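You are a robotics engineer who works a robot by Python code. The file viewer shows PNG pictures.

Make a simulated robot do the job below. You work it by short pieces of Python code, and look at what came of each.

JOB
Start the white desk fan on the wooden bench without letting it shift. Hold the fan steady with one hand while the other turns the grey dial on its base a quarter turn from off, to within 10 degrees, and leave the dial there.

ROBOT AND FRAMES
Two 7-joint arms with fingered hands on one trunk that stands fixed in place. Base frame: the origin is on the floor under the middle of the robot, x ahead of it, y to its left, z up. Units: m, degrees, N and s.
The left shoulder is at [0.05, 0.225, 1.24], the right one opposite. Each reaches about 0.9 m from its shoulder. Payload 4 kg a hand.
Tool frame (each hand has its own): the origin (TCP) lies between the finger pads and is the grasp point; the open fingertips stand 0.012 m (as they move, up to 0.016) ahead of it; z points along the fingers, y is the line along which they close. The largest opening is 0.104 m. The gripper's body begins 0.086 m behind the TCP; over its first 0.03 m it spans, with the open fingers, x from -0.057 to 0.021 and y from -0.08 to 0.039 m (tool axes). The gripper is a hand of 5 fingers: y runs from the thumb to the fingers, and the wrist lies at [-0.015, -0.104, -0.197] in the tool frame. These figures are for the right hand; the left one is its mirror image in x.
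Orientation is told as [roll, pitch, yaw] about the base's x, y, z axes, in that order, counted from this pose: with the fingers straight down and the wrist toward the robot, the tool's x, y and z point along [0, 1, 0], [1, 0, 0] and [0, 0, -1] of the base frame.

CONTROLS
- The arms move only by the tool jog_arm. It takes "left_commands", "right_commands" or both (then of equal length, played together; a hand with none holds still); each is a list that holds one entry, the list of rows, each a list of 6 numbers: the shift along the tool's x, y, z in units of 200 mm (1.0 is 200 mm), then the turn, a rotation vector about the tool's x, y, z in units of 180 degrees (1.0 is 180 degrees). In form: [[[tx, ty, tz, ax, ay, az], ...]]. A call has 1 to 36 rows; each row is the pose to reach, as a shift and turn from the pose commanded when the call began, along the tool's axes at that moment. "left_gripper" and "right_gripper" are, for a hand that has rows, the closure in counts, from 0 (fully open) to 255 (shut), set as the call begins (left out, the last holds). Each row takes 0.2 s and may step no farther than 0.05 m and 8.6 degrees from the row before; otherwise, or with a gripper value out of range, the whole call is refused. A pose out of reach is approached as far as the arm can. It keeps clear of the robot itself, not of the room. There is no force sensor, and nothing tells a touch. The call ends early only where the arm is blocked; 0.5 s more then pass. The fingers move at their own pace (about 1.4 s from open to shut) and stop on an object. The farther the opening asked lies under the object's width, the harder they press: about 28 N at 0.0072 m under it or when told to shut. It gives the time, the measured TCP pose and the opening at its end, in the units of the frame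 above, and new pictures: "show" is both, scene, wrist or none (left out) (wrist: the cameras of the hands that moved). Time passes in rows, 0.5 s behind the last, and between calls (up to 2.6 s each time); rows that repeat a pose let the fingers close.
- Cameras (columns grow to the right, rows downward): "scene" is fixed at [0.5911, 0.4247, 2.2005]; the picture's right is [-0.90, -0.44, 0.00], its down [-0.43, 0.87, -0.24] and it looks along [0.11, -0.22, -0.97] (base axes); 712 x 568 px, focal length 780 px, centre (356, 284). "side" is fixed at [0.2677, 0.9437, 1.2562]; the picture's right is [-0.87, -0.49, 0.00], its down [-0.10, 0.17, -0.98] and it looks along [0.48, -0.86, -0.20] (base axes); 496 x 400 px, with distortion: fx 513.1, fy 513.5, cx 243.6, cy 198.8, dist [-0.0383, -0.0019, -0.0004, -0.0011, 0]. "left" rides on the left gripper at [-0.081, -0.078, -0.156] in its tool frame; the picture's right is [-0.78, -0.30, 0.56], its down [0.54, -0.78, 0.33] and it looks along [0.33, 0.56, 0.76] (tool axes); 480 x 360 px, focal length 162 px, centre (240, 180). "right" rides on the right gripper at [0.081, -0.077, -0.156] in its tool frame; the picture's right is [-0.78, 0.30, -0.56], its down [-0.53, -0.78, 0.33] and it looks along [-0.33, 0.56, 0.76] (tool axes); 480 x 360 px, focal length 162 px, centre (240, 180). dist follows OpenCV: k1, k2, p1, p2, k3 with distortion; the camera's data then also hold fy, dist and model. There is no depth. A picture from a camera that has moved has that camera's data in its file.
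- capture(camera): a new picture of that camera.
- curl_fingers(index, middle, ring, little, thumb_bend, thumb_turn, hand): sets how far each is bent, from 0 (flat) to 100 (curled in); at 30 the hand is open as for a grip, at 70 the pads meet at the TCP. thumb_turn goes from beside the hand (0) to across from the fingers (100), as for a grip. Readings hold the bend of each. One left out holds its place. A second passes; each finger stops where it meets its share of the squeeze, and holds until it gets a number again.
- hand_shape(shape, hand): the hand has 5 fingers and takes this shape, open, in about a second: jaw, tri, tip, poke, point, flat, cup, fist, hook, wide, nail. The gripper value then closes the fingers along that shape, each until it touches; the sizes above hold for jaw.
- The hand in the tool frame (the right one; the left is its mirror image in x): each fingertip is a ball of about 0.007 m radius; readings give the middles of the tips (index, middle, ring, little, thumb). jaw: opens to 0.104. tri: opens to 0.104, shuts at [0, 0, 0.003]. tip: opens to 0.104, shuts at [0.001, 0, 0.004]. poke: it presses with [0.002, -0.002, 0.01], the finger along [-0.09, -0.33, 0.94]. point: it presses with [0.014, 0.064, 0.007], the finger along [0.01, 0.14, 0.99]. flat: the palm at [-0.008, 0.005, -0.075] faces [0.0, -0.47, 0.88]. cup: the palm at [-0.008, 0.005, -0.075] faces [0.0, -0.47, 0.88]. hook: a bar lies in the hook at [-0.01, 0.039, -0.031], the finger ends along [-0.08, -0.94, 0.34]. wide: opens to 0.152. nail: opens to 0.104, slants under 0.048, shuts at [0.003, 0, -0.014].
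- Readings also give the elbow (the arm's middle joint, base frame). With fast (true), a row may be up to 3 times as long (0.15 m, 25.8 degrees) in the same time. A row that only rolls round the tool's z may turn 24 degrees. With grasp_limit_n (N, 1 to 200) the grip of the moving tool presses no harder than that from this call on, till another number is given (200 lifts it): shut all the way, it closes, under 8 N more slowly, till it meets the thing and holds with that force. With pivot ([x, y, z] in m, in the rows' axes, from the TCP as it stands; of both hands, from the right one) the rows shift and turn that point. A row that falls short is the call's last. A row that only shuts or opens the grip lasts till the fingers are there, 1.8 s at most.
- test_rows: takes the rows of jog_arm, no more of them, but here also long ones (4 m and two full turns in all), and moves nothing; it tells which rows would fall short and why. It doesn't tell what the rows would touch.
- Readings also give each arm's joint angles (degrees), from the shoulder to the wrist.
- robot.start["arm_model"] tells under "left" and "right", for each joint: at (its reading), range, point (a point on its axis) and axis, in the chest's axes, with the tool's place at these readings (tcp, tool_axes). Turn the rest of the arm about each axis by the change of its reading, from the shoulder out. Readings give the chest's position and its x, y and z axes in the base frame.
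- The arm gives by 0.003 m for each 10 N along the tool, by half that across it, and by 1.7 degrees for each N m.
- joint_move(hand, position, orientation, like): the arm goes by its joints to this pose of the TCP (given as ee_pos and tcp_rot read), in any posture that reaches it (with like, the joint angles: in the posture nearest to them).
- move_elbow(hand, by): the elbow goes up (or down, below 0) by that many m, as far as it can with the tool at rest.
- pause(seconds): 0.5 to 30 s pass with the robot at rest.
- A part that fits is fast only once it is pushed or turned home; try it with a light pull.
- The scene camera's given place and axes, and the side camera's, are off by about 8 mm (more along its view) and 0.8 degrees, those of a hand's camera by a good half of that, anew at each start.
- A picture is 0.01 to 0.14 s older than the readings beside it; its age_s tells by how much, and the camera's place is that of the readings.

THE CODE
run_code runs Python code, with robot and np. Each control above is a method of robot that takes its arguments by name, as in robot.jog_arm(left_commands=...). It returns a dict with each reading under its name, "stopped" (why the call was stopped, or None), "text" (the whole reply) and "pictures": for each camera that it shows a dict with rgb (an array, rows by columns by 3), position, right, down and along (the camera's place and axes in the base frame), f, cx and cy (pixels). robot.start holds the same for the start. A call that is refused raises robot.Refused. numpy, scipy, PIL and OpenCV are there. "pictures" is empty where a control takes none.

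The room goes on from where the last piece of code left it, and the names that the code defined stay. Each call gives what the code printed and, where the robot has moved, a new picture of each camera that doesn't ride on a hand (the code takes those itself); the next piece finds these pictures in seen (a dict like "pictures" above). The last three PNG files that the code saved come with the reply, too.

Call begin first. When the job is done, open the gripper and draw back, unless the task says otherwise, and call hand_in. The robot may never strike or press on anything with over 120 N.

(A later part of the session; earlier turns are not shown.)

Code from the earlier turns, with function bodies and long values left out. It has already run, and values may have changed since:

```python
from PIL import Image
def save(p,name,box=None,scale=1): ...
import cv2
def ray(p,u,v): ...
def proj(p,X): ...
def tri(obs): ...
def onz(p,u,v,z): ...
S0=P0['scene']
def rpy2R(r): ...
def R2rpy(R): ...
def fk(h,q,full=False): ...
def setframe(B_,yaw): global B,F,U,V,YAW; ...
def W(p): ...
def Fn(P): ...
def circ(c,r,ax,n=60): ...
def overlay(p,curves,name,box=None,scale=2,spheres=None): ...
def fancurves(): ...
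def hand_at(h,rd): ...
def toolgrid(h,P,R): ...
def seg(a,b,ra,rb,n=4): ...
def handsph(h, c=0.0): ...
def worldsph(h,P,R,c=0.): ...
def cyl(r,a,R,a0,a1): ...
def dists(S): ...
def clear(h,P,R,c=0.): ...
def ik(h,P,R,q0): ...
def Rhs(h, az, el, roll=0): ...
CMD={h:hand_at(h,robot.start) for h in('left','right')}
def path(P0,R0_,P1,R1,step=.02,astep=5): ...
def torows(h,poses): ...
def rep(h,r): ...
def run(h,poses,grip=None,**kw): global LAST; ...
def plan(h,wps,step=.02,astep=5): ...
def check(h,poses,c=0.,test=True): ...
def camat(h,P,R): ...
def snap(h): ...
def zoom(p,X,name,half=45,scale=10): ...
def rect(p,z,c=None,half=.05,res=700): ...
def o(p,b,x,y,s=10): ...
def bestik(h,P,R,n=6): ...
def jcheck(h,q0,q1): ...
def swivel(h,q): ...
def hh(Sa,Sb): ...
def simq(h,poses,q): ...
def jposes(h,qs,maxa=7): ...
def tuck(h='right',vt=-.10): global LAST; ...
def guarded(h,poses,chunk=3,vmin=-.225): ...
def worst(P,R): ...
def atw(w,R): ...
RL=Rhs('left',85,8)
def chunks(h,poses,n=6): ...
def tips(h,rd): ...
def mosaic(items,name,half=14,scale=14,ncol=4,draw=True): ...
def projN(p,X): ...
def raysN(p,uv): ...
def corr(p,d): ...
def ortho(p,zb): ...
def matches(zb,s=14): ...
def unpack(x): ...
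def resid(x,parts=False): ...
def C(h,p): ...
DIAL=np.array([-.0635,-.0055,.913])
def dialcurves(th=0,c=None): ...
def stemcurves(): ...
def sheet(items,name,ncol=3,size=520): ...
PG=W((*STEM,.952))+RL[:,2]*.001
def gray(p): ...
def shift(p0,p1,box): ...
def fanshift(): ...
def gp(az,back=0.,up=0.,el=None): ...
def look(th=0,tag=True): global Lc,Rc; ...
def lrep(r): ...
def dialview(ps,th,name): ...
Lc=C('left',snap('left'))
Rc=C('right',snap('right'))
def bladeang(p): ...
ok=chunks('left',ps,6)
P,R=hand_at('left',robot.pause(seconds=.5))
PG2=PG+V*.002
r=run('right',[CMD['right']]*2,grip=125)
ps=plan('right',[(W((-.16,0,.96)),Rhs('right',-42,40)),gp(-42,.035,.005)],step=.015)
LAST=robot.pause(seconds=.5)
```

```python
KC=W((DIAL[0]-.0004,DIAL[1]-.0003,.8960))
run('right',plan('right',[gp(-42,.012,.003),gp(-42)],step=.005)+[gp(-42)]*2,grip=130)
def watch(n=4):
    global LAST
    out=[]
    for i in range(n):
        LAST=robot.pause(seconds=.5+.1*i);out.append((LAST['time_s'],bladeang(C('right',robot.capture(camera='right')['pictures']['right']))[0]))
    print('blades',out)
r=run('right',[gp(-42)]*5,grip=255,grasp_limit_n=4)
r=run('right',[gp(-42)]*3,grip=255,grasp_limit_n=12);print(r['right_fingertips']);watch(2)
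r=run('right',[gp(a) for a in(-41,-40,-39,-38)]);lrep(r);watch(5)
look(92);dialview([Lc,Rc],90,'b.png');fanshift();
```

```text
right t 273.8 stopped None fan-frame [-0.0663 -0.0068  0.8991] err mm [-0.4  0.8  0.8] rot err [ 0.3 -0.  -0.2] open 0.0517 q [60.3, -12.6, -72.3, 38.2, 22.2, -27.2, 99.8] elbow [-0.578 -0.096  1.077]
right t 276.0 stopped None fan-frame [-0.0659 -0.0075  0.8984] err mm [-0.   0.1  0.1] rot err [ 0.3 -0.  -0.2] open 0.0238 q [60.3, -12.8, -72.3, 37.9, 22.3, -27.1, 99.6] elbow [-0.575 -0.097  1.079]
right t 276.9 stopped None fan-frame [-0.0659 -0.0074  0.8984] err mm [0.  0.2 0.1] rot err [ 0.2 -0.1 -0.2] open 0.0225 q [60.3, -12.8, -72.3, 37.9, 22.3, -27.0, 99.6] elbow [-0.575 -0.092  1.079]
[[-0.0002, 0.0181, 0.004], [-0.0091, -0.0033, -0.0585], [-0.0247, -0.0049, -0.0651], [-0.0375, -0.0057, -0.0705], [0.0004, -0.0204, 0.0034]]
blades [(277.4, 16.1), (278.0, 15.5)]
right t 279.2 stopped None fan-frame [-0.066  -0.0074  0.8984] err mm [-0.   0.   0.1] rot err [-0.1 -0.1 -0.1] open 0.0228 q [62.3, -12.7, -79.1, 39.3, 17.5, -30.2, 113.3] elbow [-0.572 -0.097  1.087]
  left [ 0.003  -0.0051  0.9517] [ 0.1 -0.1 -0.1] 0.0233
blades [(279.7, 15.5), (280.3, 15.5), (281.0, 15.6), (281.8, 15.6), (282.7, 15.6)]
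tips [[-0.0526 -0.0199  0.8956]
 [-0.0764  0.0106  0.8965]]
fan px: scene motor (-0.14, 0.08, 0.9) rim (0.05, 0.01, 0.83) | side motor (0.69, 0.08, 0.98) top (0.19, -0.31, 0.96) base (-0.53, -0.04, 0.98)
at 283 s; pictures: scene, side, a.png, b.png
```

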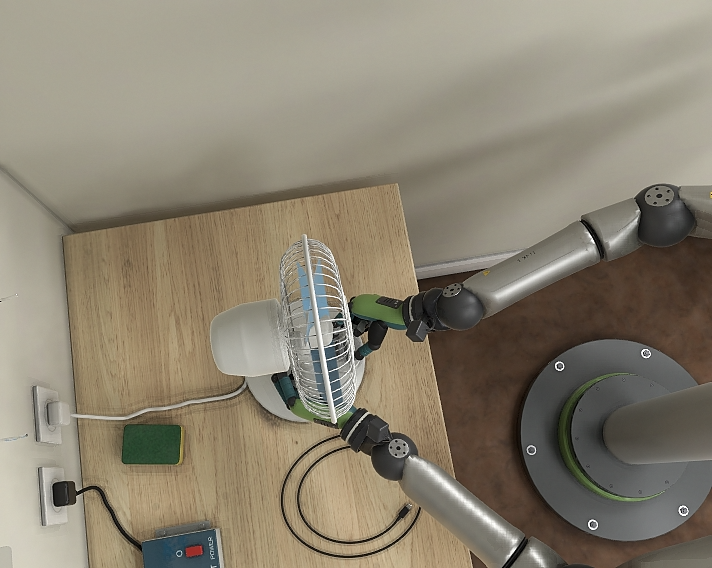

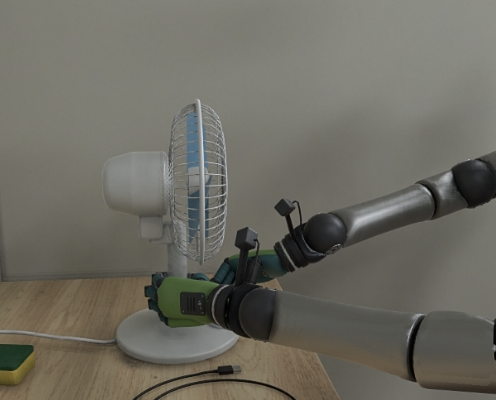

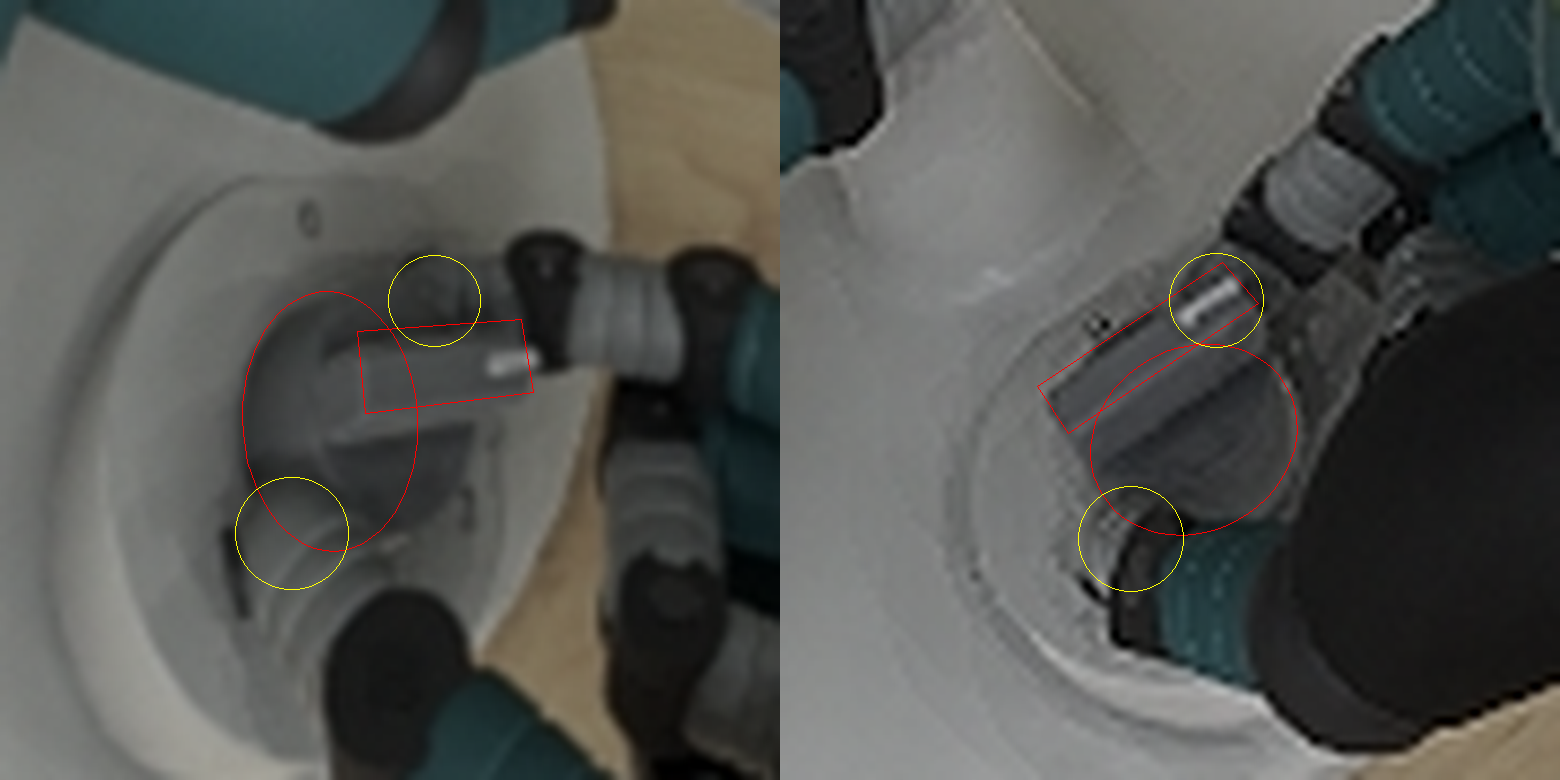

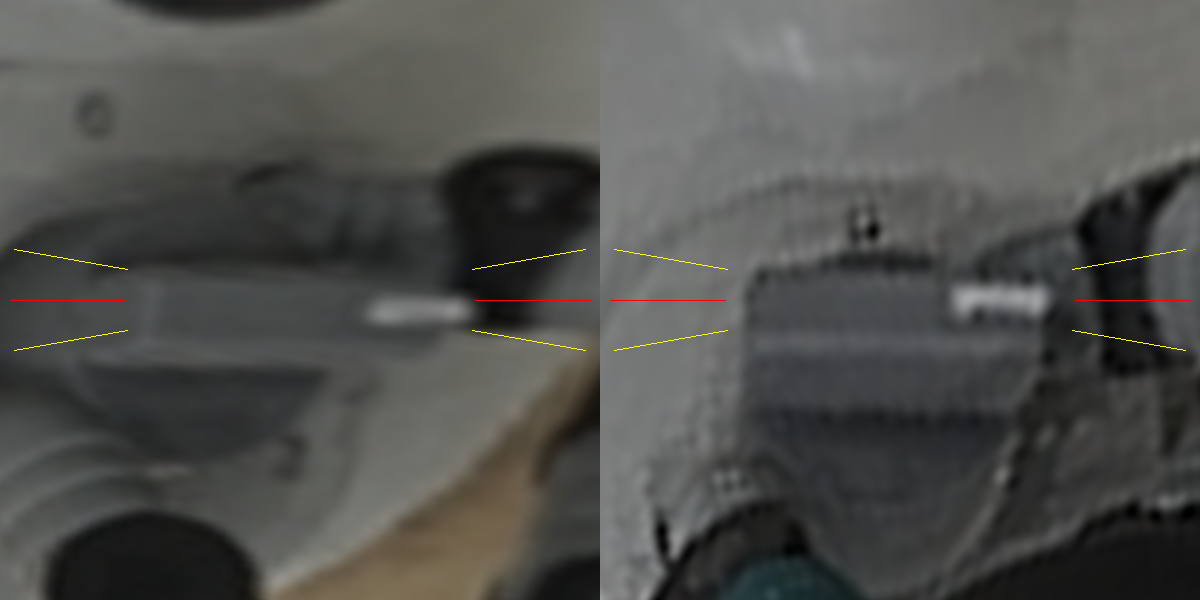

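```python
r=run('right',[gp(a) for a in np.linspace(-39,-46,6)],grip=255,grasp_limit_n=16);watch(4)
r=run('right',[gp(a) for a in np.linspace(-47,-54,6)]);lrep(r);watch(5)
look(76);dialview([Lc,Rc],76,'b.png');fanshift();
```

```text
right t 284.1 stopped None fan-frame [-0.0648 -0.0076  0.8989] err mm [1.  0.1 0.6] rot err [ 0.1 -0.2 -0.2] open 0.022 q [66.5, -11.9, -88.1, 35.6, 37.8, -20.6, 100.5] elbow [-0.565 -0.108  1.106]
blades [(285.0, 35.3), (286.6, 37.9), (288.3, 15.7), (290.0, 80.4)]
right t 292.4 stopped None fan-frame [-0.0645 -0.008   0.8988] err mm [ 1.  -0.1  0.5] rot err [ 0.1 -0.2 -0.1] open 0.0223 q [67.7, -13.5, -89.1, 28.0, 78.0, -15.4, 58.1] elbow [-0.559 -0.098  1.113]
  left [ 0.0031 -0.0051  0.9517] [ 0.1 -0.1 -0.1] 0.0235
blades [(293.3, 20.2), (294.9, 19.5), (296.5, 33.9), (298.3, 55.9), (300.1, 1.1)]
tips [[-0.0492 -0.0151  0.8963]
 [-0.0795  0.0067  0.897 ]]
fan px: scene motor (0.0, 0.08, 0.92) rim (0.05, 0.06, 0.83) | side motor (0.77, 0.06, 0.98) top (0.22, -0.29, 0.97) base (-0.42, 0.17, 0.99)
at 305 s; pictures: scene, side, a.png, b.png
```

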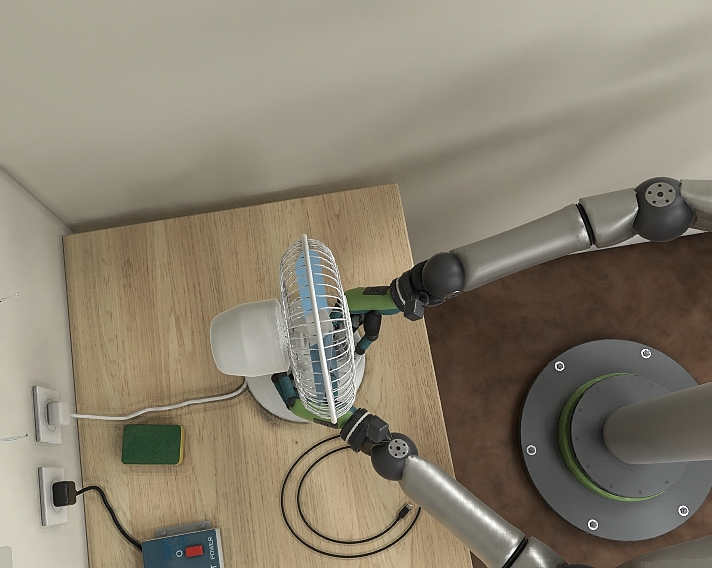

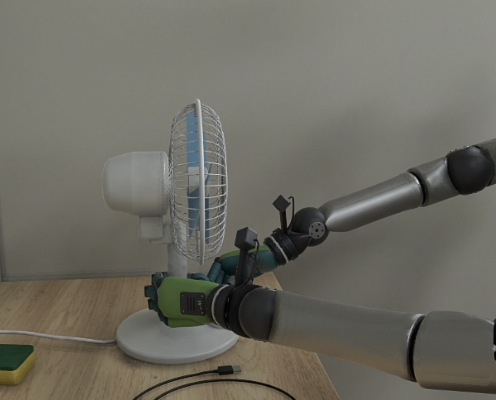

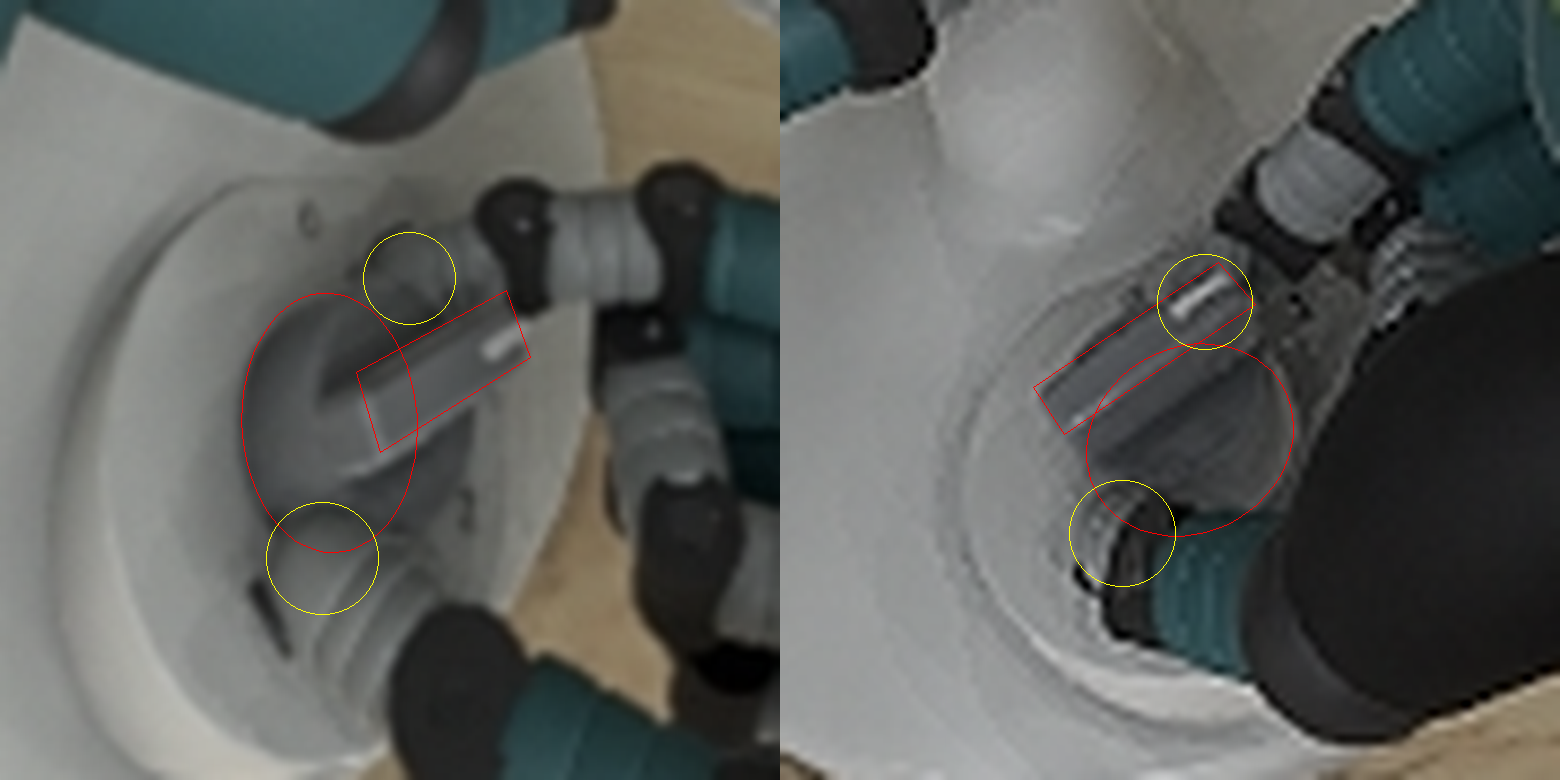

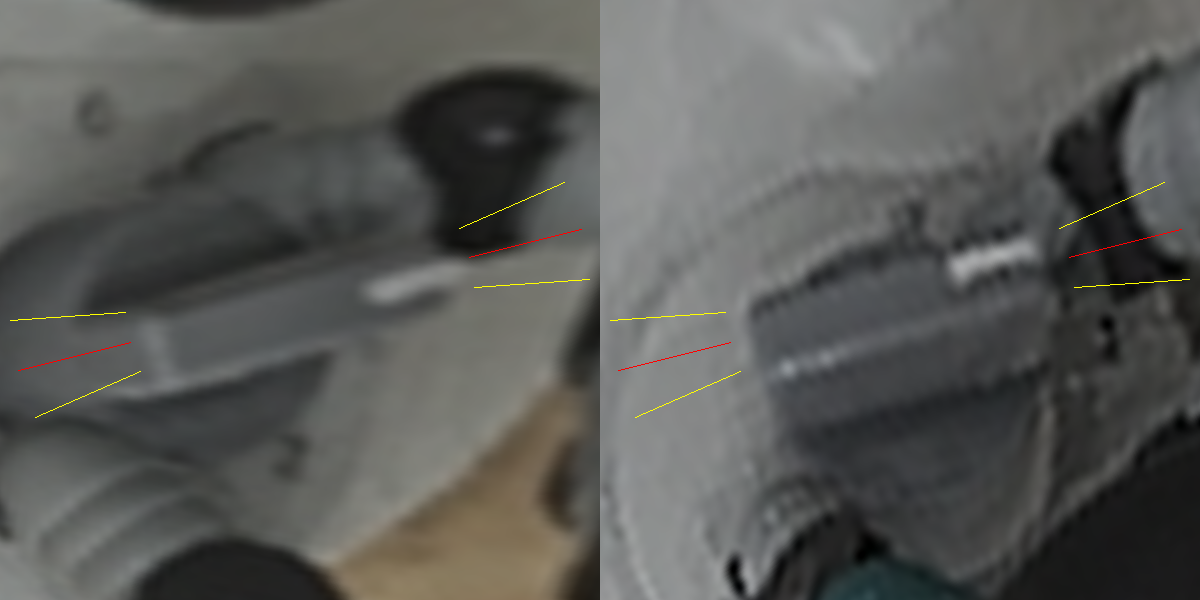

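```python
import io,contextlib
def frames(n=6):
    global LAST
    out=[]
    for i in range(n):
        r=robot.jog_arm(right_commands=[[[0]*6]*(1+(i*i)%3)],show='wrist');LAST=r;p=C('right',r['pictures']['right']);out.append((r['time_s'],p['age_s'],bladeang(p)[0]))
    return np.array(out),p
def fitrate(D,useage):
    t=D[:,0]-(D[:,1] if useage else 0);w=np.arange(-600,600,.5) if not useage else np.arange(-4000,4000,.5)
    s=abs(np.exp(3j*np.radians(D[:,2][None]-w[:,None]*(t-t[0])[None])).mean(1));i=s.argmax();return float(w[i]),round(float(s[i]),3)
def ribang(p):
    im=cv2.GaussianBlur(cv2.cvtColor(rect(p,DIAL[2],half=.03,res=600),cv2.COLOR_RGB2GRAY).astype(np.float32),(0,0),5);best=[]
    ss,tt=np.meshgrid(np.arange(-110,40,3.),np.arange(15,135,2.))
    A=np.arange(60,115,.5)
    for a in A:
        s,c=np.sin(np.radians(a)),np.cos(np.radians(a));g=cv2.remap(im,(300+ss*s+tt*c).astype(np.float32),(300-ss*c+tt*s).astype(np.float32),cv2.INTER_LINEAR)
        best.append((np.diff(g.mean(1))**2).sum())
    return float(A[np.argmax(best)])
SW={}
for az in(-54,-48,-45,-43,-41):
    with contextlib.redirect_stdout(io.StringIO()):
        run('right',plan('right',[gp(az)],astep=1.5))
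    robot.pause(seconds=3)
    D,p=frames();SW[az]=D;print(az,'dial',ribang(p),D[:,0],D[:,2],fitrate(D,False),fitrate(D,True))
lrep(LAST);look(87);dialview([Lc,Rc],87,'b.png');fanshift();
```

```text
-54 dial 74.0 [311.1 312.1 313.2 314.  315.  316.1] [  5.8  10.5  30.9   4.7   9.  104.7] (118.0, 0.825) (-3481.5, 0.899)
-48 dial 79.0 [322.6 323.7 324.7 325.6 326.6 327.6] [ 99.4 115.6 119.2 107.9 110.3 112.6] (122.5, 0.999) (122.5, 0.999)
-45 dial 83.0 [333.7 334.8 335.8 336.6 337.7 338.7] [21.6 35.3 36.2 12.7 26.7 28.4] (121.5, 1.0) (121.5, 1.0)
-43 dial 84.0 [344.3 345.3 346.4 347.2 348.2 349.2] [ 97.9  99.3 114.8  89.   89.3  89.5] (120.5, 0.998) (2521.5, 0.999)
-41 dial 86.0 [354.9 355.9 356.9 357.2 357.7 358.2] [77.8 42.3 56.6 56.7 56.6 56.7] (467.5, 0.885) (3598.0, 0.895)
  left [ 0.0031 -0.0051  0.9521] [ 0.1 -0.1 -0.1] 0.0226
tips [[-0.0511 -0.0191  0.8972]
 [-0.077   0.0095  0.8973]]
fan px: scene motor (0.12, 0.15, 0.93) rim (0.07, -0.03, 0.82) | side motor (0.44, -0.19, 0.98) top (0.21, -0.26, 0.96) base (-0.49, 0.22, 0.98)
at 358 s; pictures: scene, side, a.png, b.png
```

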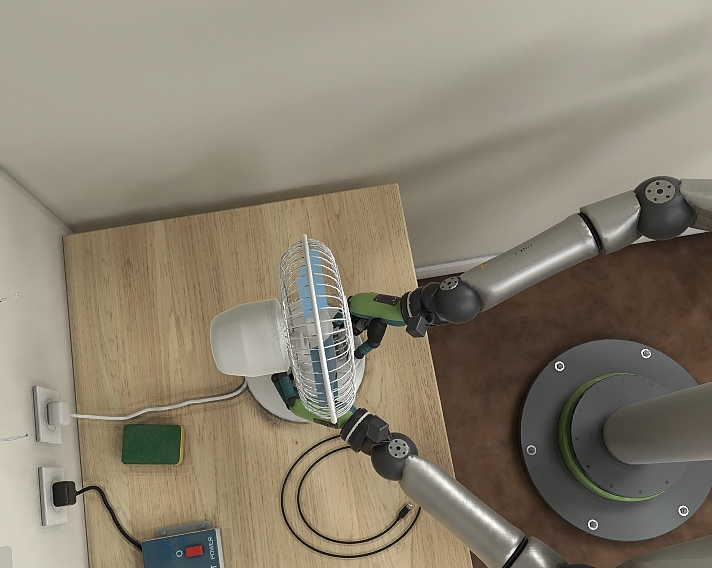

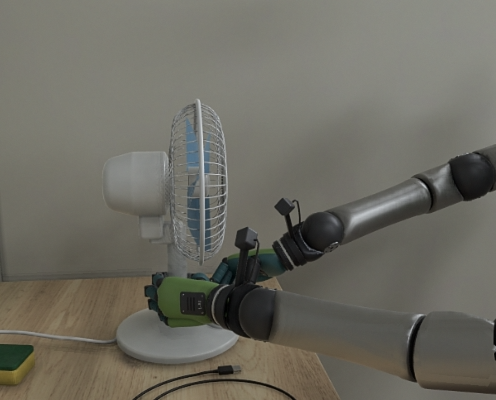

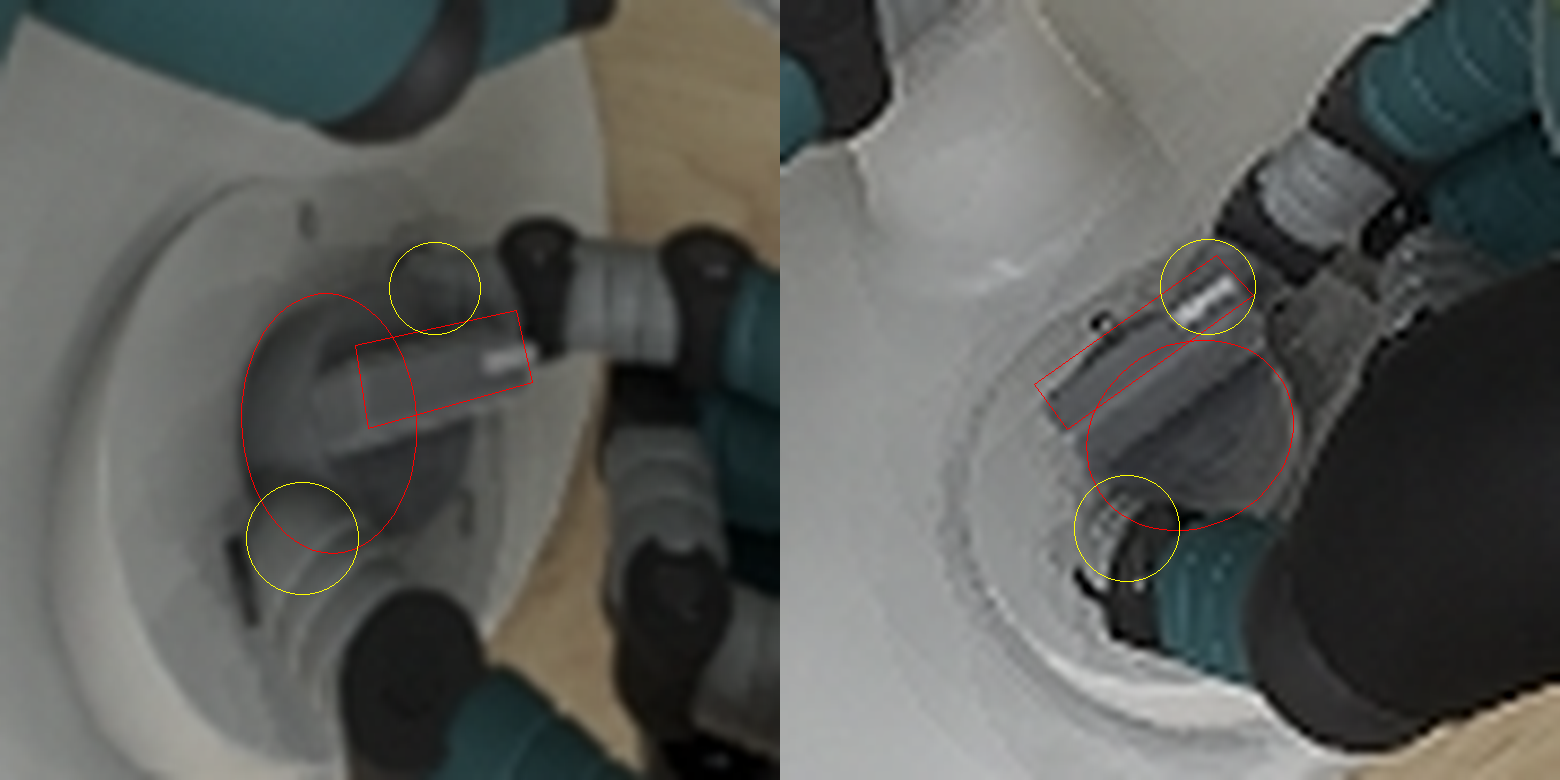

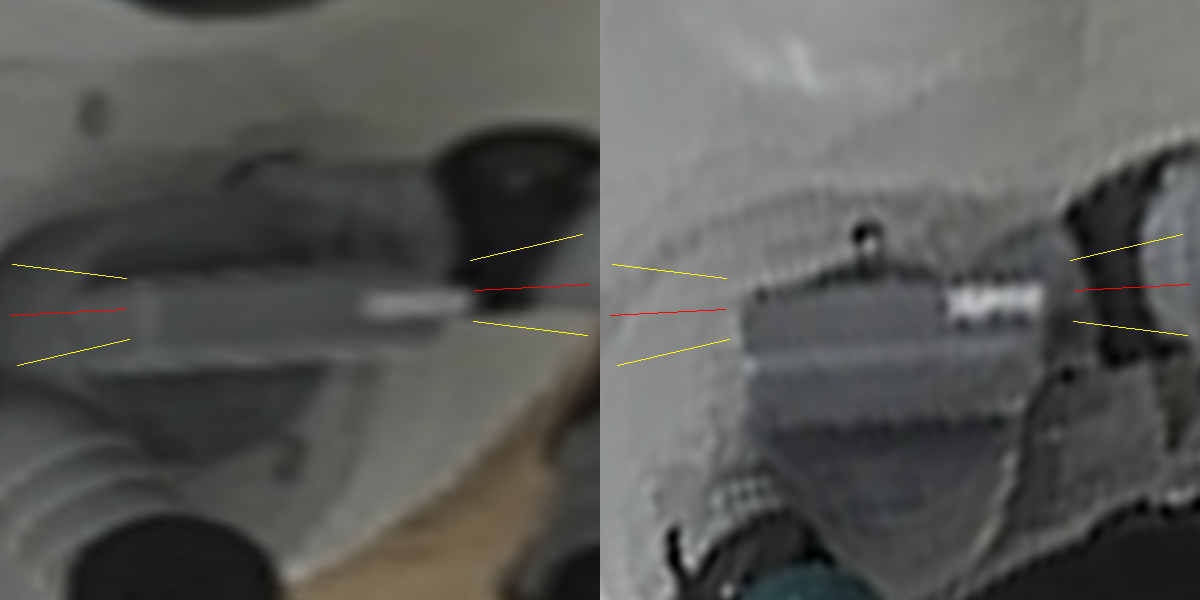

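```python
for az in(-36,-34,-32.5,-31,-29.5):
    with contextlib.redirect_stdout(io.StringIO()):
        run('right',plan('right',[gp(az)],astep=1.5))
    robot.pause(seconds=2)
    D,p=frames(4);SW[az]=D;print(az,'dial',ribang(p),D[:,0],D[:,2])
    if np.ptp(D[:,2])>3: break
lrep(LAST);look(95);dialview([Lc,Rc],95,'b.png');fanshift();print(ribang(Rc),ribang(Lc))
```

```text
-36 dial 91.5 [361.6 362.1 362.6 362.9] [55.6 55.8 55.7 55.8]
-34 dial 93.0 [365.9 366.4 366.9 367.2] [56.  55.9 56.  55.9]
-32.5 dial 94.5 [370.3 370.8 371.3 371.6] [56.6 56.5 56.4 56.4]
-31 dial 97.0 [375.3 376.3 377.3 378.1] [26.9 39.2 56.9 71.3]
  left [ 0.0031 -0.0052  0.9517] [ 0.1 -0.1 -0.2] 0.0236
tips [[-0.0536 -0.0216  0.8987]
 [-0.0744  0.0115  0.8989]]
fan px: scene motor (0.24, -0.08, 0.97) rim (0.14, -0.0, 0.82) | side motor (0.74, 0.1, 0.98) top (0.25, -0.3, 0.96) base (-0.78, 0.01, 0.97)
96.0 97.5
at 383 s; pictures: scene, side, a.png, b.png
```

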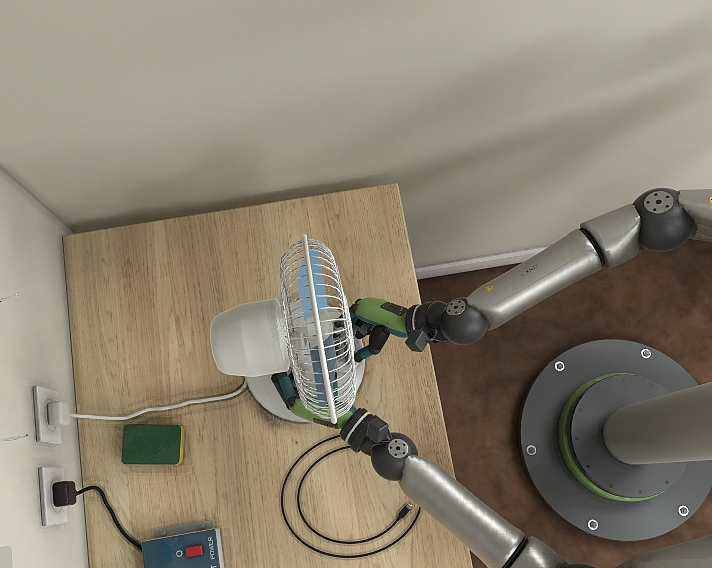

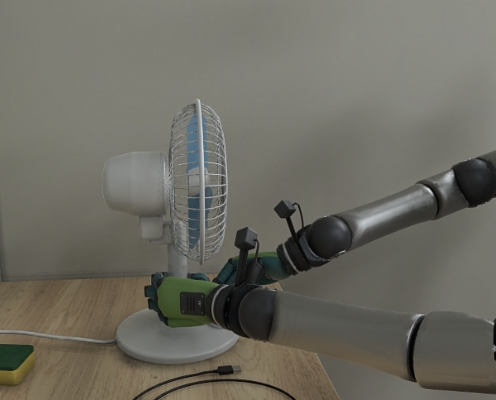

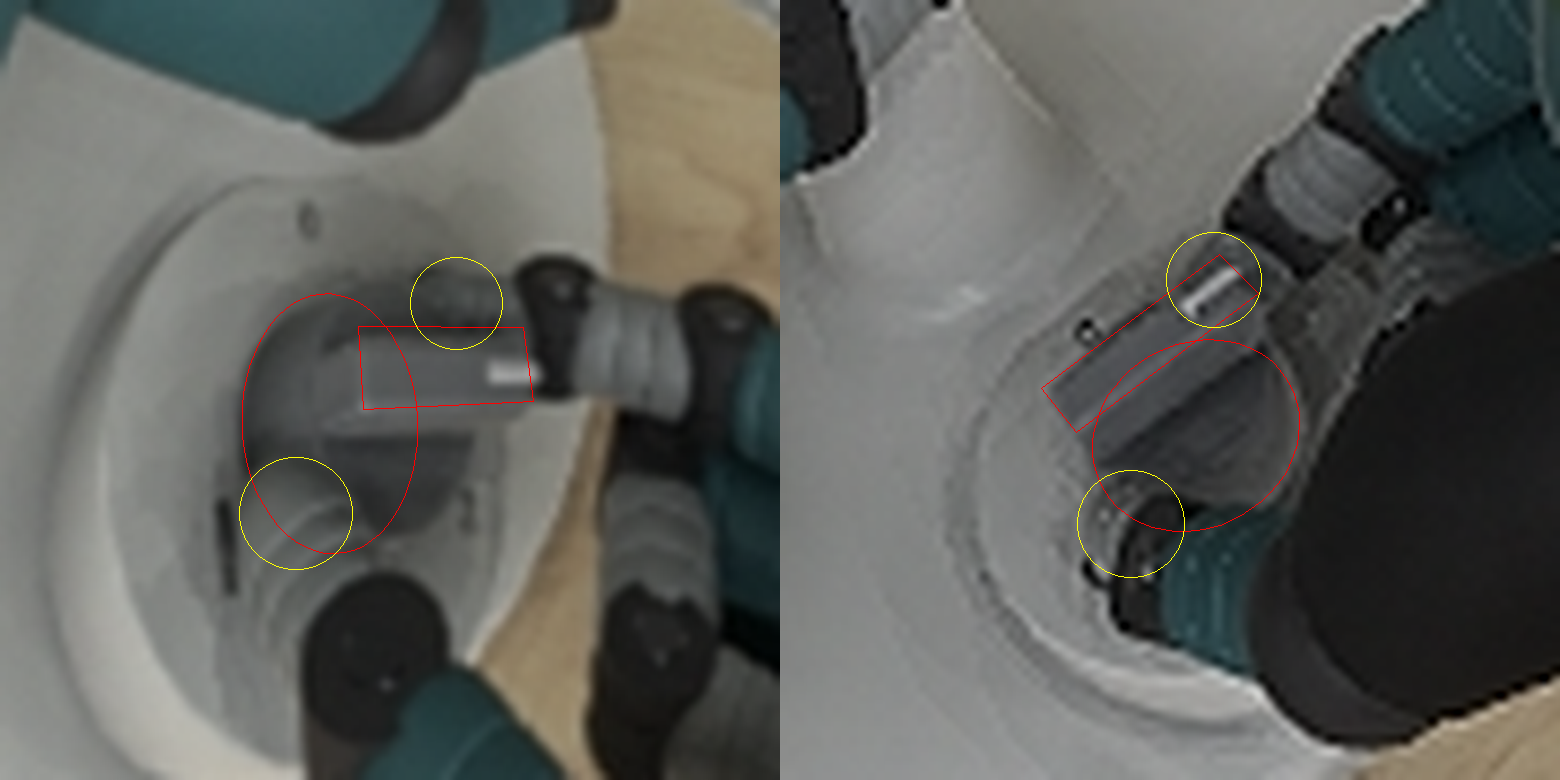

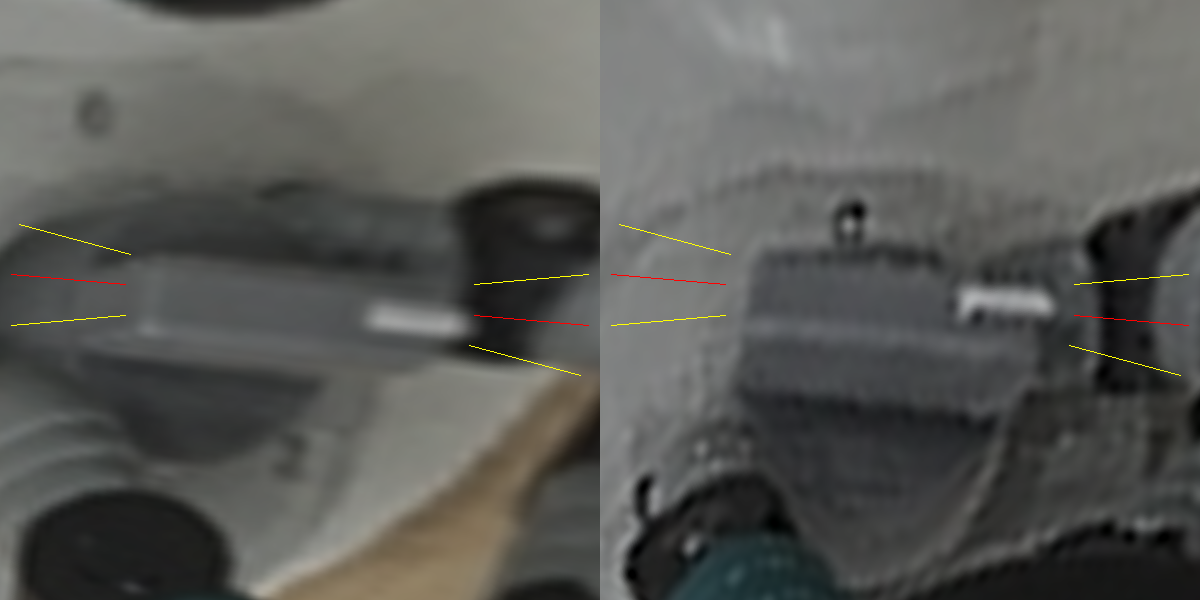

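```python
r=run('right',[CMD['right']]*3,grip=255,grasp_limit_n=4)
r=run('right',[CMD['right']]*4,grip=125);print(r['right_fingertips'])
ps=plan('right',[gp(-32,.012,.004),gp(-40,.045,.008)],step=.006);r=run('right',ps);lrep(r)
robot.pause(seconds=10)
D,p=frames(6);print(D[:,0],D[:,2],fitrate(D,False))
look(96);dialview([Lc,Rc],90,'b.png');fanshift();print('dial',ribang(p),ribang(Rc),ribang(Lc))
```

```text
right t 386.3 stopped None fan-frame [-0.0665 -0.0071  0.9005] err mm [-0.4  0.   2.2] rot err [-0.1 -0.3  0.1] open 0.0238 q [62.9, -14.1, -82.6, 40.1, 10.8, -36.8, 126.4] elbow [-0.567 -0.088  1.089]
right t 388.6 stopped None fan-frame [-0.0671 -0.0074  0.8982] err mm [-0.9 -0.2 -0.1] rot err [-0.1  0.   0.1] open 0.0537 q [62.8, -14.0, -82.6, 40.2, 10.8, -36.9, 126.3] elbow [-0.568 -0.087  1.088]
[[0.0005, 0.0328, 0.0042], [-0.0091, -0.0036, -0.0469], [-0.0246, -0.0077, -0.056], [-0.0371, -0.0086, -0.062], [-0.0001, -0.0357, 0.0028]]
right t 391.2 stopped None fan-frame [-0.0926 -0.0295  0.9358] err mm [-0.7 -0.1 -0. ] rot err [-0.1  0.1 -0. ] open 0.0537 q [66.7, -2.2, -84.0, 56.1, 23.6, -35.3, 115.2] elbow [-0.591 -0.159  1.104]
  left [ 0.0031 -0.0051  0.9517] [ 0.1 -0.1 -0.2] 0.0232
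[402.2 403.4 404.4 405.3 406.3 407.3] [73.9 86.2 96.1 45.3 54.4 62.9] (-590.5, 0.999)
tips [[-6.900e-02 -5.220e-02  9.332e-01]
 [-1.141e-01 -6.000e-04  9.337e-01]]
fan px: scene motor (0.44, -0.08, 0.97) rim (0.04, 0.18, 0.78) | side motor (0.67, 0.12, 0.98) top (0.27, -0.31, 0.96) base (-0.45, 0.26, 0.98)
dial 93.5 93.5 97.0
at 412 s; pictures: scene, side, a.png, b.png
```

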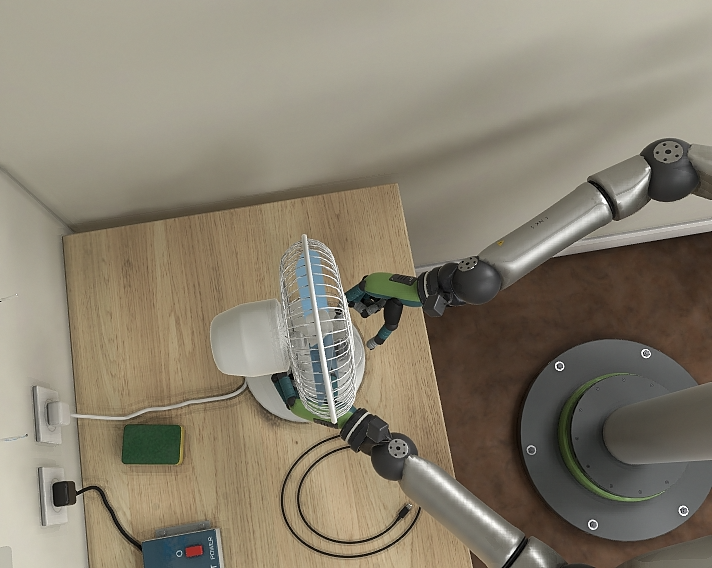

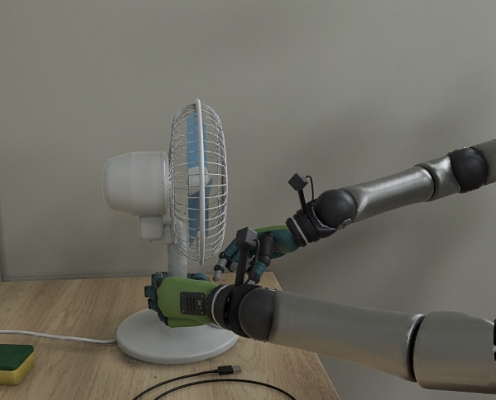

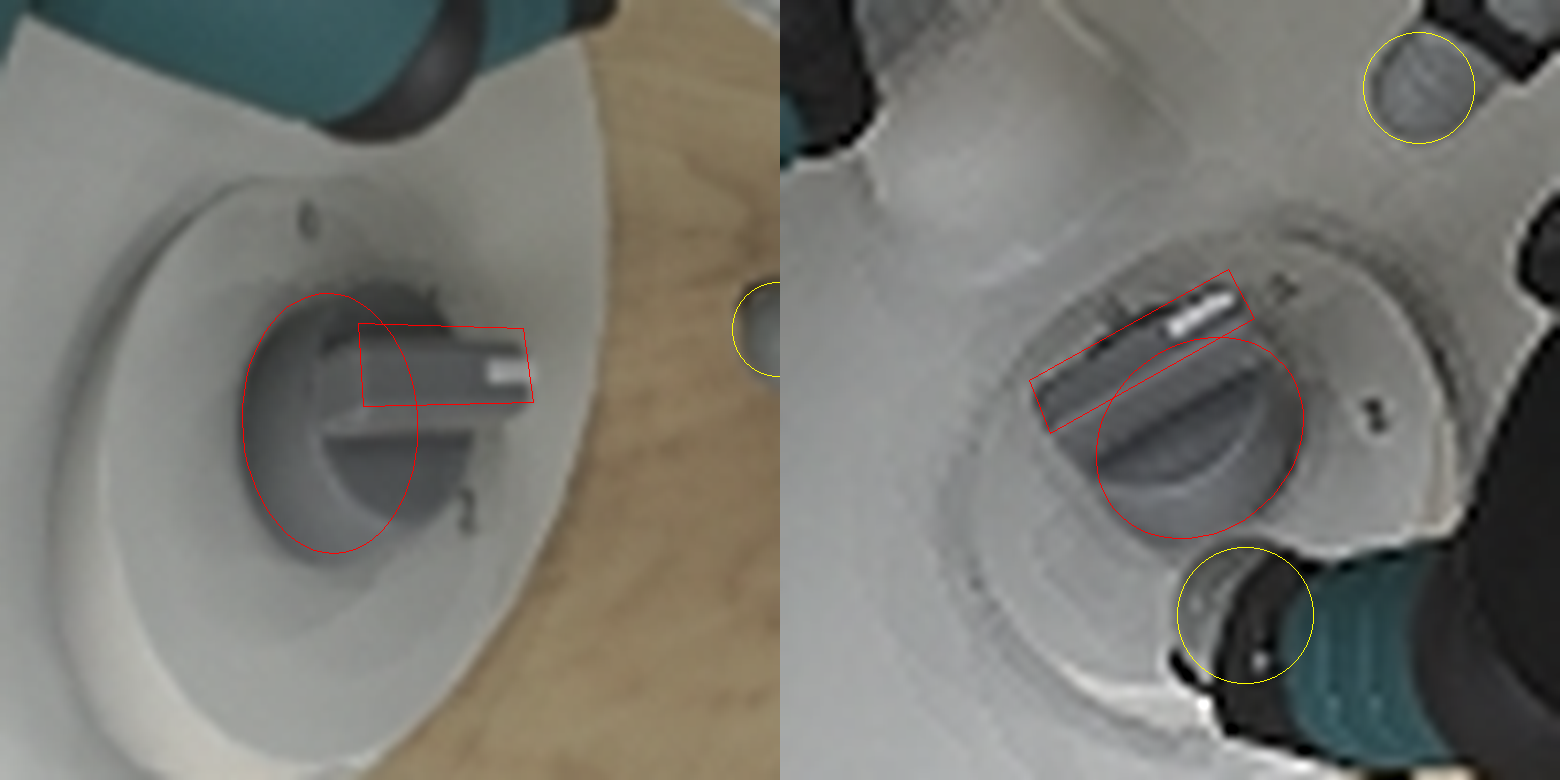

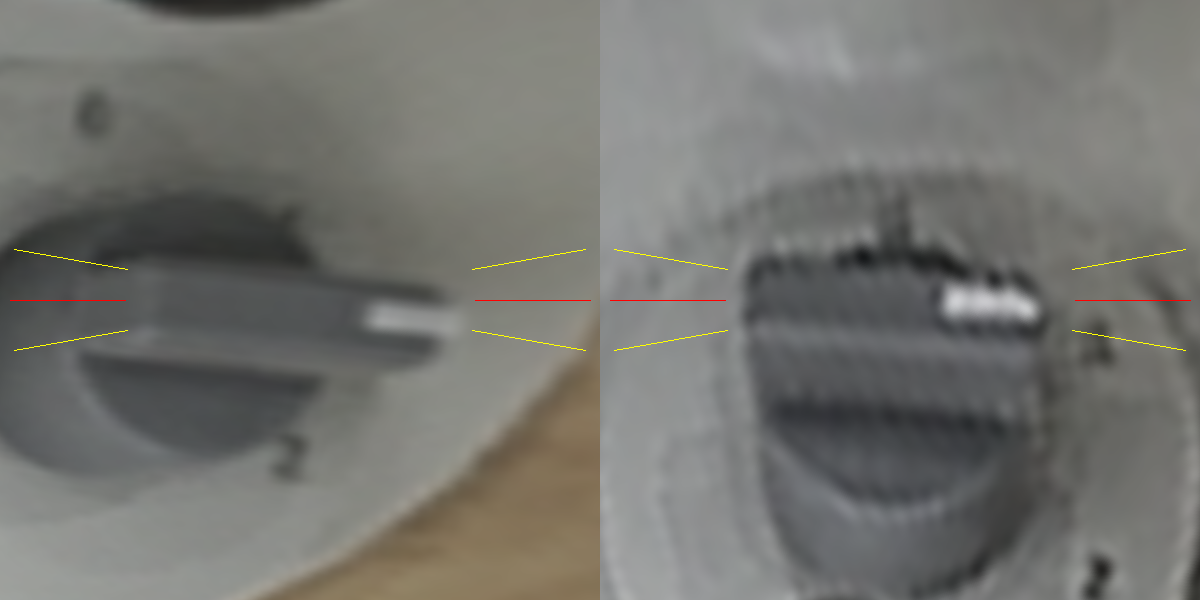

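```python
ps=plan('right',[(W((-.16,0,.96)),Rhs('right',-42,40)),(W((-.25,.03,1.0)),Rhs('right',-42,40))],step=.015)
k=guarded('right',ps,chunk=3,vmin=-.2)
r=run('left',[CMD['left']]*3,grip=255,grasp_limit_n=5)
r=run('left',[CMD['left']]*6,grip=80);print(r['left_fingertips'])
if r['left_opening']>.06:
    ps=plan('left',[(PG-RL[:,2]*.11,RL)],step=.01);check('left',ps,.3,test=False)
    if chunks('left',ps,6):
        ps=plan('left',[(W((-.03,.20,.98)),RL),(W((-.04,.25,1.0)),Rhs('left',82,14))],step=.02);check('left',ps,0,test=False)
        chunks('left',ps,4)
        run('left',[CMD['left']]*2,grip=0,grasp_limit_n=200);run('right',[CMD['right']]*2,grip=0,grasp_limit_n=200)
print(clear('left',*hand_at('left',LAST)),clear('right',*hand_at('right',LAST)))
```

```text
tuck -0.074 [-0.607 -0.104  1.036] [51.5, -8.2, -52.9, 56.0, 13.2, -40.9, 88.2] None
right t 416.2 stopped None fan-frame [-0.1268 -0.0151  0.9476] err mm [-0.8 -0.4 -0.3] rot err [ 0.   0.1 -0.2] open 0.0537 q [53.3, -0.3, -63.5, 69.3, 14.9, -45.9, 100.0] elbow [-0.627 -0.149  1.038]
 tuck -0.038 [-0.635 -0.103  1.006] [44.8, -6.2, -48.4, 69.2, 9.8, -48.2, 85.2] None
right t 419.1 stopped None fan-frame [-1.607e-01  8.000e-04  9.602e-01] err mm [-0.7  0.8  0.2] rot err [ 0.  -0.  -0.1] open 0.0537 q [44.6, -0.1, -54.6, 80.2, 10.8, -52.4, 92.3] elbow [-0.656 -0.135  1.001]
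right t 420.4 stopped None fan-frame [-0.1996  0.0127  0.9758] err mm [-1.  -0.1 -1.3] rot err [ 0.  -0.  -0.1] open 0.0537 q [41.7, 3.2, -55.1, 91.6, 9.1, -59.2, 94.5] elbow [-0.675 -0.143  0.984]
 tuck -0.025 [-0.68  -0.107  0.964] [36.0, -1.4, -47.4, 91.4, 6.7, -60.2, 85.4] None
right t 423.0 stopped None fan-frame [-0.237   0.0257  0.994 ] err mm [ 0.2 -0.1 -0.3] rot err [-0.1  0.1 -0.1] open 0.0537 q [34.8, 2.1, -50.1, 101.1, 5.8, -66.1, 89.5] elbow [-0.695 -0.12   0.958]
right t 424.1 stopped None fan-frame [-0.2501  0.0295  0.9988] err mm [-0.1 -0.5 -1.2] rot err [-0.1  0.1 -0.1] open 0.0537 q [33.8, 2.5, -50.2, 104.4, 5.3, -68.3, 89.7] elbow [-0.702 -0.117  0.954]
left t 425.5 stopped None fan-frame [ 0.0033 -0.0041  0.9521] err mm [1.2 0.4 0.2] rot err [ 0.1  0.  -0.1] open 0.0251 q [36.6, 37.2, -40.4, 66.9, 120.6, 2.0, 14.3] elbow [-0.34   0.421  1.019]
left t 428.4 stopped None fan-frame [ 0.003  -0.0039  0.9521] err mm [0.9 0.6 0.2] rot err [ 0.1  0.1 -0.1] open 0.0716 q [36.6, 37.3, -40.7, 67.0, 120.8, 2.1, 14.4] elbow [-0.338  0.424  1.017]
[[-0.0057, 0.0425, 0.004], [0.0109, 0.042, 0.0032], [0.0273, 0.0432, -0.0005], [0.0404, 0.0409, -0.0116], [-0.0004, -0.0427, 0.0029]]
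11 rows; min clear {'cage': 0.014, 'motor': 0.027, 'stem': 0.017, 'base': 0.025, 'pod': 0.061, 'dial': 0.032, 'bench': 0.053, 'wall': 0.311}
ik err 0.0 q [ 22.  48. -27.  79. 122.  -3.  15.] elbow [-0.372  0.51   1.023] min elbow v 0.432
left t 430.6 stopped None fan-frame [-0.0024  0.0549  0.9586] err mm [ 0.6  1.3 -1.6] rot err [ 0.1  0.1 -0.1] open 0.0716 q [29.8, 44.3, -35.3, 74.3, 120.8, 0.2, 16.3] elbow [-0.354  0.474  1.025]
left t 432.3 stopped None fan-frame [-0.0053  0.1006  0.9665] err mm [ 2.1 -1.4 -0.7] rot err [ 0.1  0.1 -0.1] open 0.0716 q [22.2, 47.6, -26.5, 78.7, 120.4, -3.6, 16.0] elbow [-0.371  0.511  1.022]
9 rows; min clear {'cage': 0.051, 'motor': 0.084, 'stem': 0.102, 'base': 0.066, 'pod': 0.109, 'dial': 0.108, 'bench': 0.069, 'wall': 0.423}
ik err 0.0 q [-11.  66.  -1.  96. 128.  -3.  18.] elbow [-0.425  0.63   1.098] min elbow v 0.521
left t 434.6 stopped None fan-frame [-0.0199  0.1678  0.9765] err mm [2.6 0.5 0.8] rot err [ 0.1  0.1 -0. ] open 0.0716 q [9.3, 51.6, -13.2, 85.1, 125.0, -8.1, 11.8] elbow [-0.401  0.555  1.025]
left t 436.2 stopped None fan-frame [-0.0363  0.2337  0.9932] err mm [ 0.4  0.3 -0.1] rot err [-0.3  0.   0. ] open 0.0716 q [-5.3, 61.1, -3.5, 92.7, 127.9, -5.9, 14.7] elbow [-0.423  0.613  1.068]
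left t 437.2 stopped None fan-frame [-0.0404  0.2502  0.999 ] err mm [-0.4  0.2 -1. ] rot err [-0.4 -0.3 -0.1] open 0.0716 q [-10.7, 65.4, -1.0, 95.2, 128.8, -3.5, 16.7] elbow [-0.424  0.627  1.094]
left t 438.9 stopped None fan-frame [-0.0403  0.2503  0.9991] err mm [-0.3  0.3 -0.9] rot err [-0.4 -0.3 -0.1] open 0.103 q [-10.6, 65.3, -0.9, 95.1, 128.7, -3.6, 16.6] elbow [-0.426  0.627  1.094]
right t 444.7 stopped None fan-frame [-0.2501  0.0292  0.9989] err mm [-0.1 -0.8 -1.1] rot err [ 0.  -0.  -0.1] open 0.092 q [34.4, 3.1, -50.8, 104.3, 5.7, -68.1, 90.5] elbow [-0.702 -0.123  0.956]
{'cage': 0.138, 'motor': 0.215, 'stem': 0.227, 'base': 0.182, 'pod': 0.232, 'dial': 0.24, 'bench': 0.101, 'wall': 0.552} {'cage': 0.121, 'motor': 0.202, 'stem': 0.179, 'base': 0.155, 'pod': 0.146, 'dial': 0.147, 'bench': 0.114, 'wall': 0.246}
at 445 s; pictures: scene, side
```

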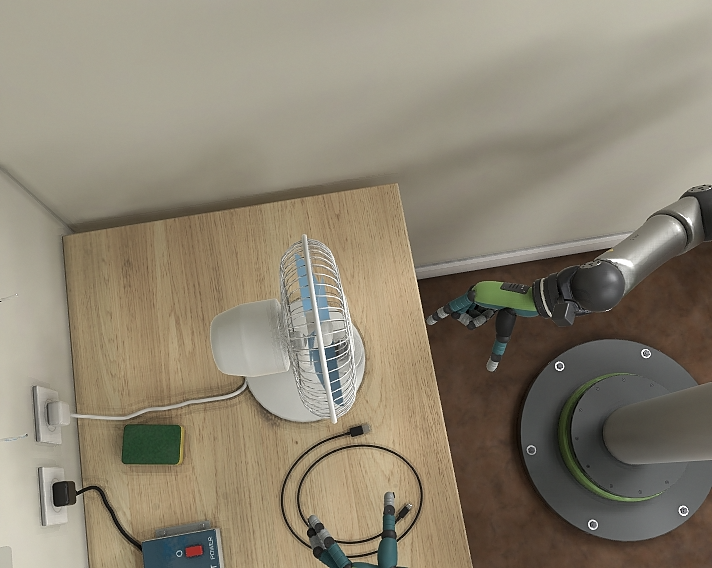

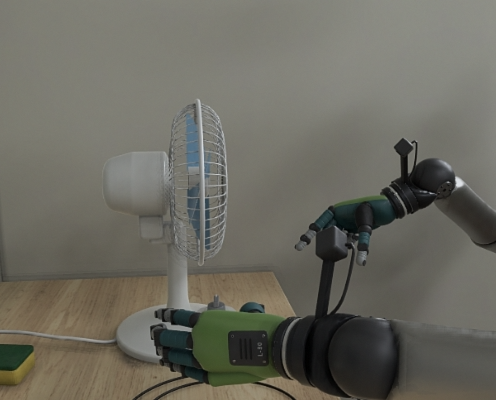

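```python
robot.pause(seconds=30)
D,p=frames(6);print(D[:,0],D[:,2],fitrate(D,False))
s_,d_=fanshift()
for nm,bx in dict(motor_edge=(200,305,235,375),base_edge=(245,385,300,428),base_front=(353,335,372,385),sponge=(115,418,192,470),usb=(340,420,378,442)).items(): print(nm,shift(S0,s_,bx))
Lc=C('left',snap('left'));Rc=C('right',snap('right'))
sheet([(q,W((*DIAL[:2],.897)),.045,dialcurves(96)[0::3]) for q in(Lc,Rc,C('side',d_))],'e.png')
im=Image.new('RGB',(1500,760))
for i,q in enumerate((S0,s_)):
    im.paste(Image.fromarray(np.asarray(q['rgb']).astype(np.uint8)).crop((100,220,430,555)).resize((750,760),Image.LANCZOS),(750*i,0))
im.save('f.png')
```

```text
[477.7 478.7 479.7 480.5 481.5 482.5] [24.5 26.  26.9 27.8 28.8 29.7] (1.0, 1.0)
fan px: scene motor (0.06, -0.02, 0.96) rim (0.12, 0.02, 0.84) | side motor (0.66, 0.14, 0.98) top (0.28, -0.3, 0.96) base (-6.07, -1.95, 0.84)
motor_edge (0.04, -0.11, 0.97)
base_edge (0.06, 0.02, 0.99)
base_front (0.18, 0.13, 0.95)
sponge (0.08, 0.01, 1.0)
usb (-0.21, -0.11, 0.99)
at 485 s; pictures: scene, side, e.png, f.png
```

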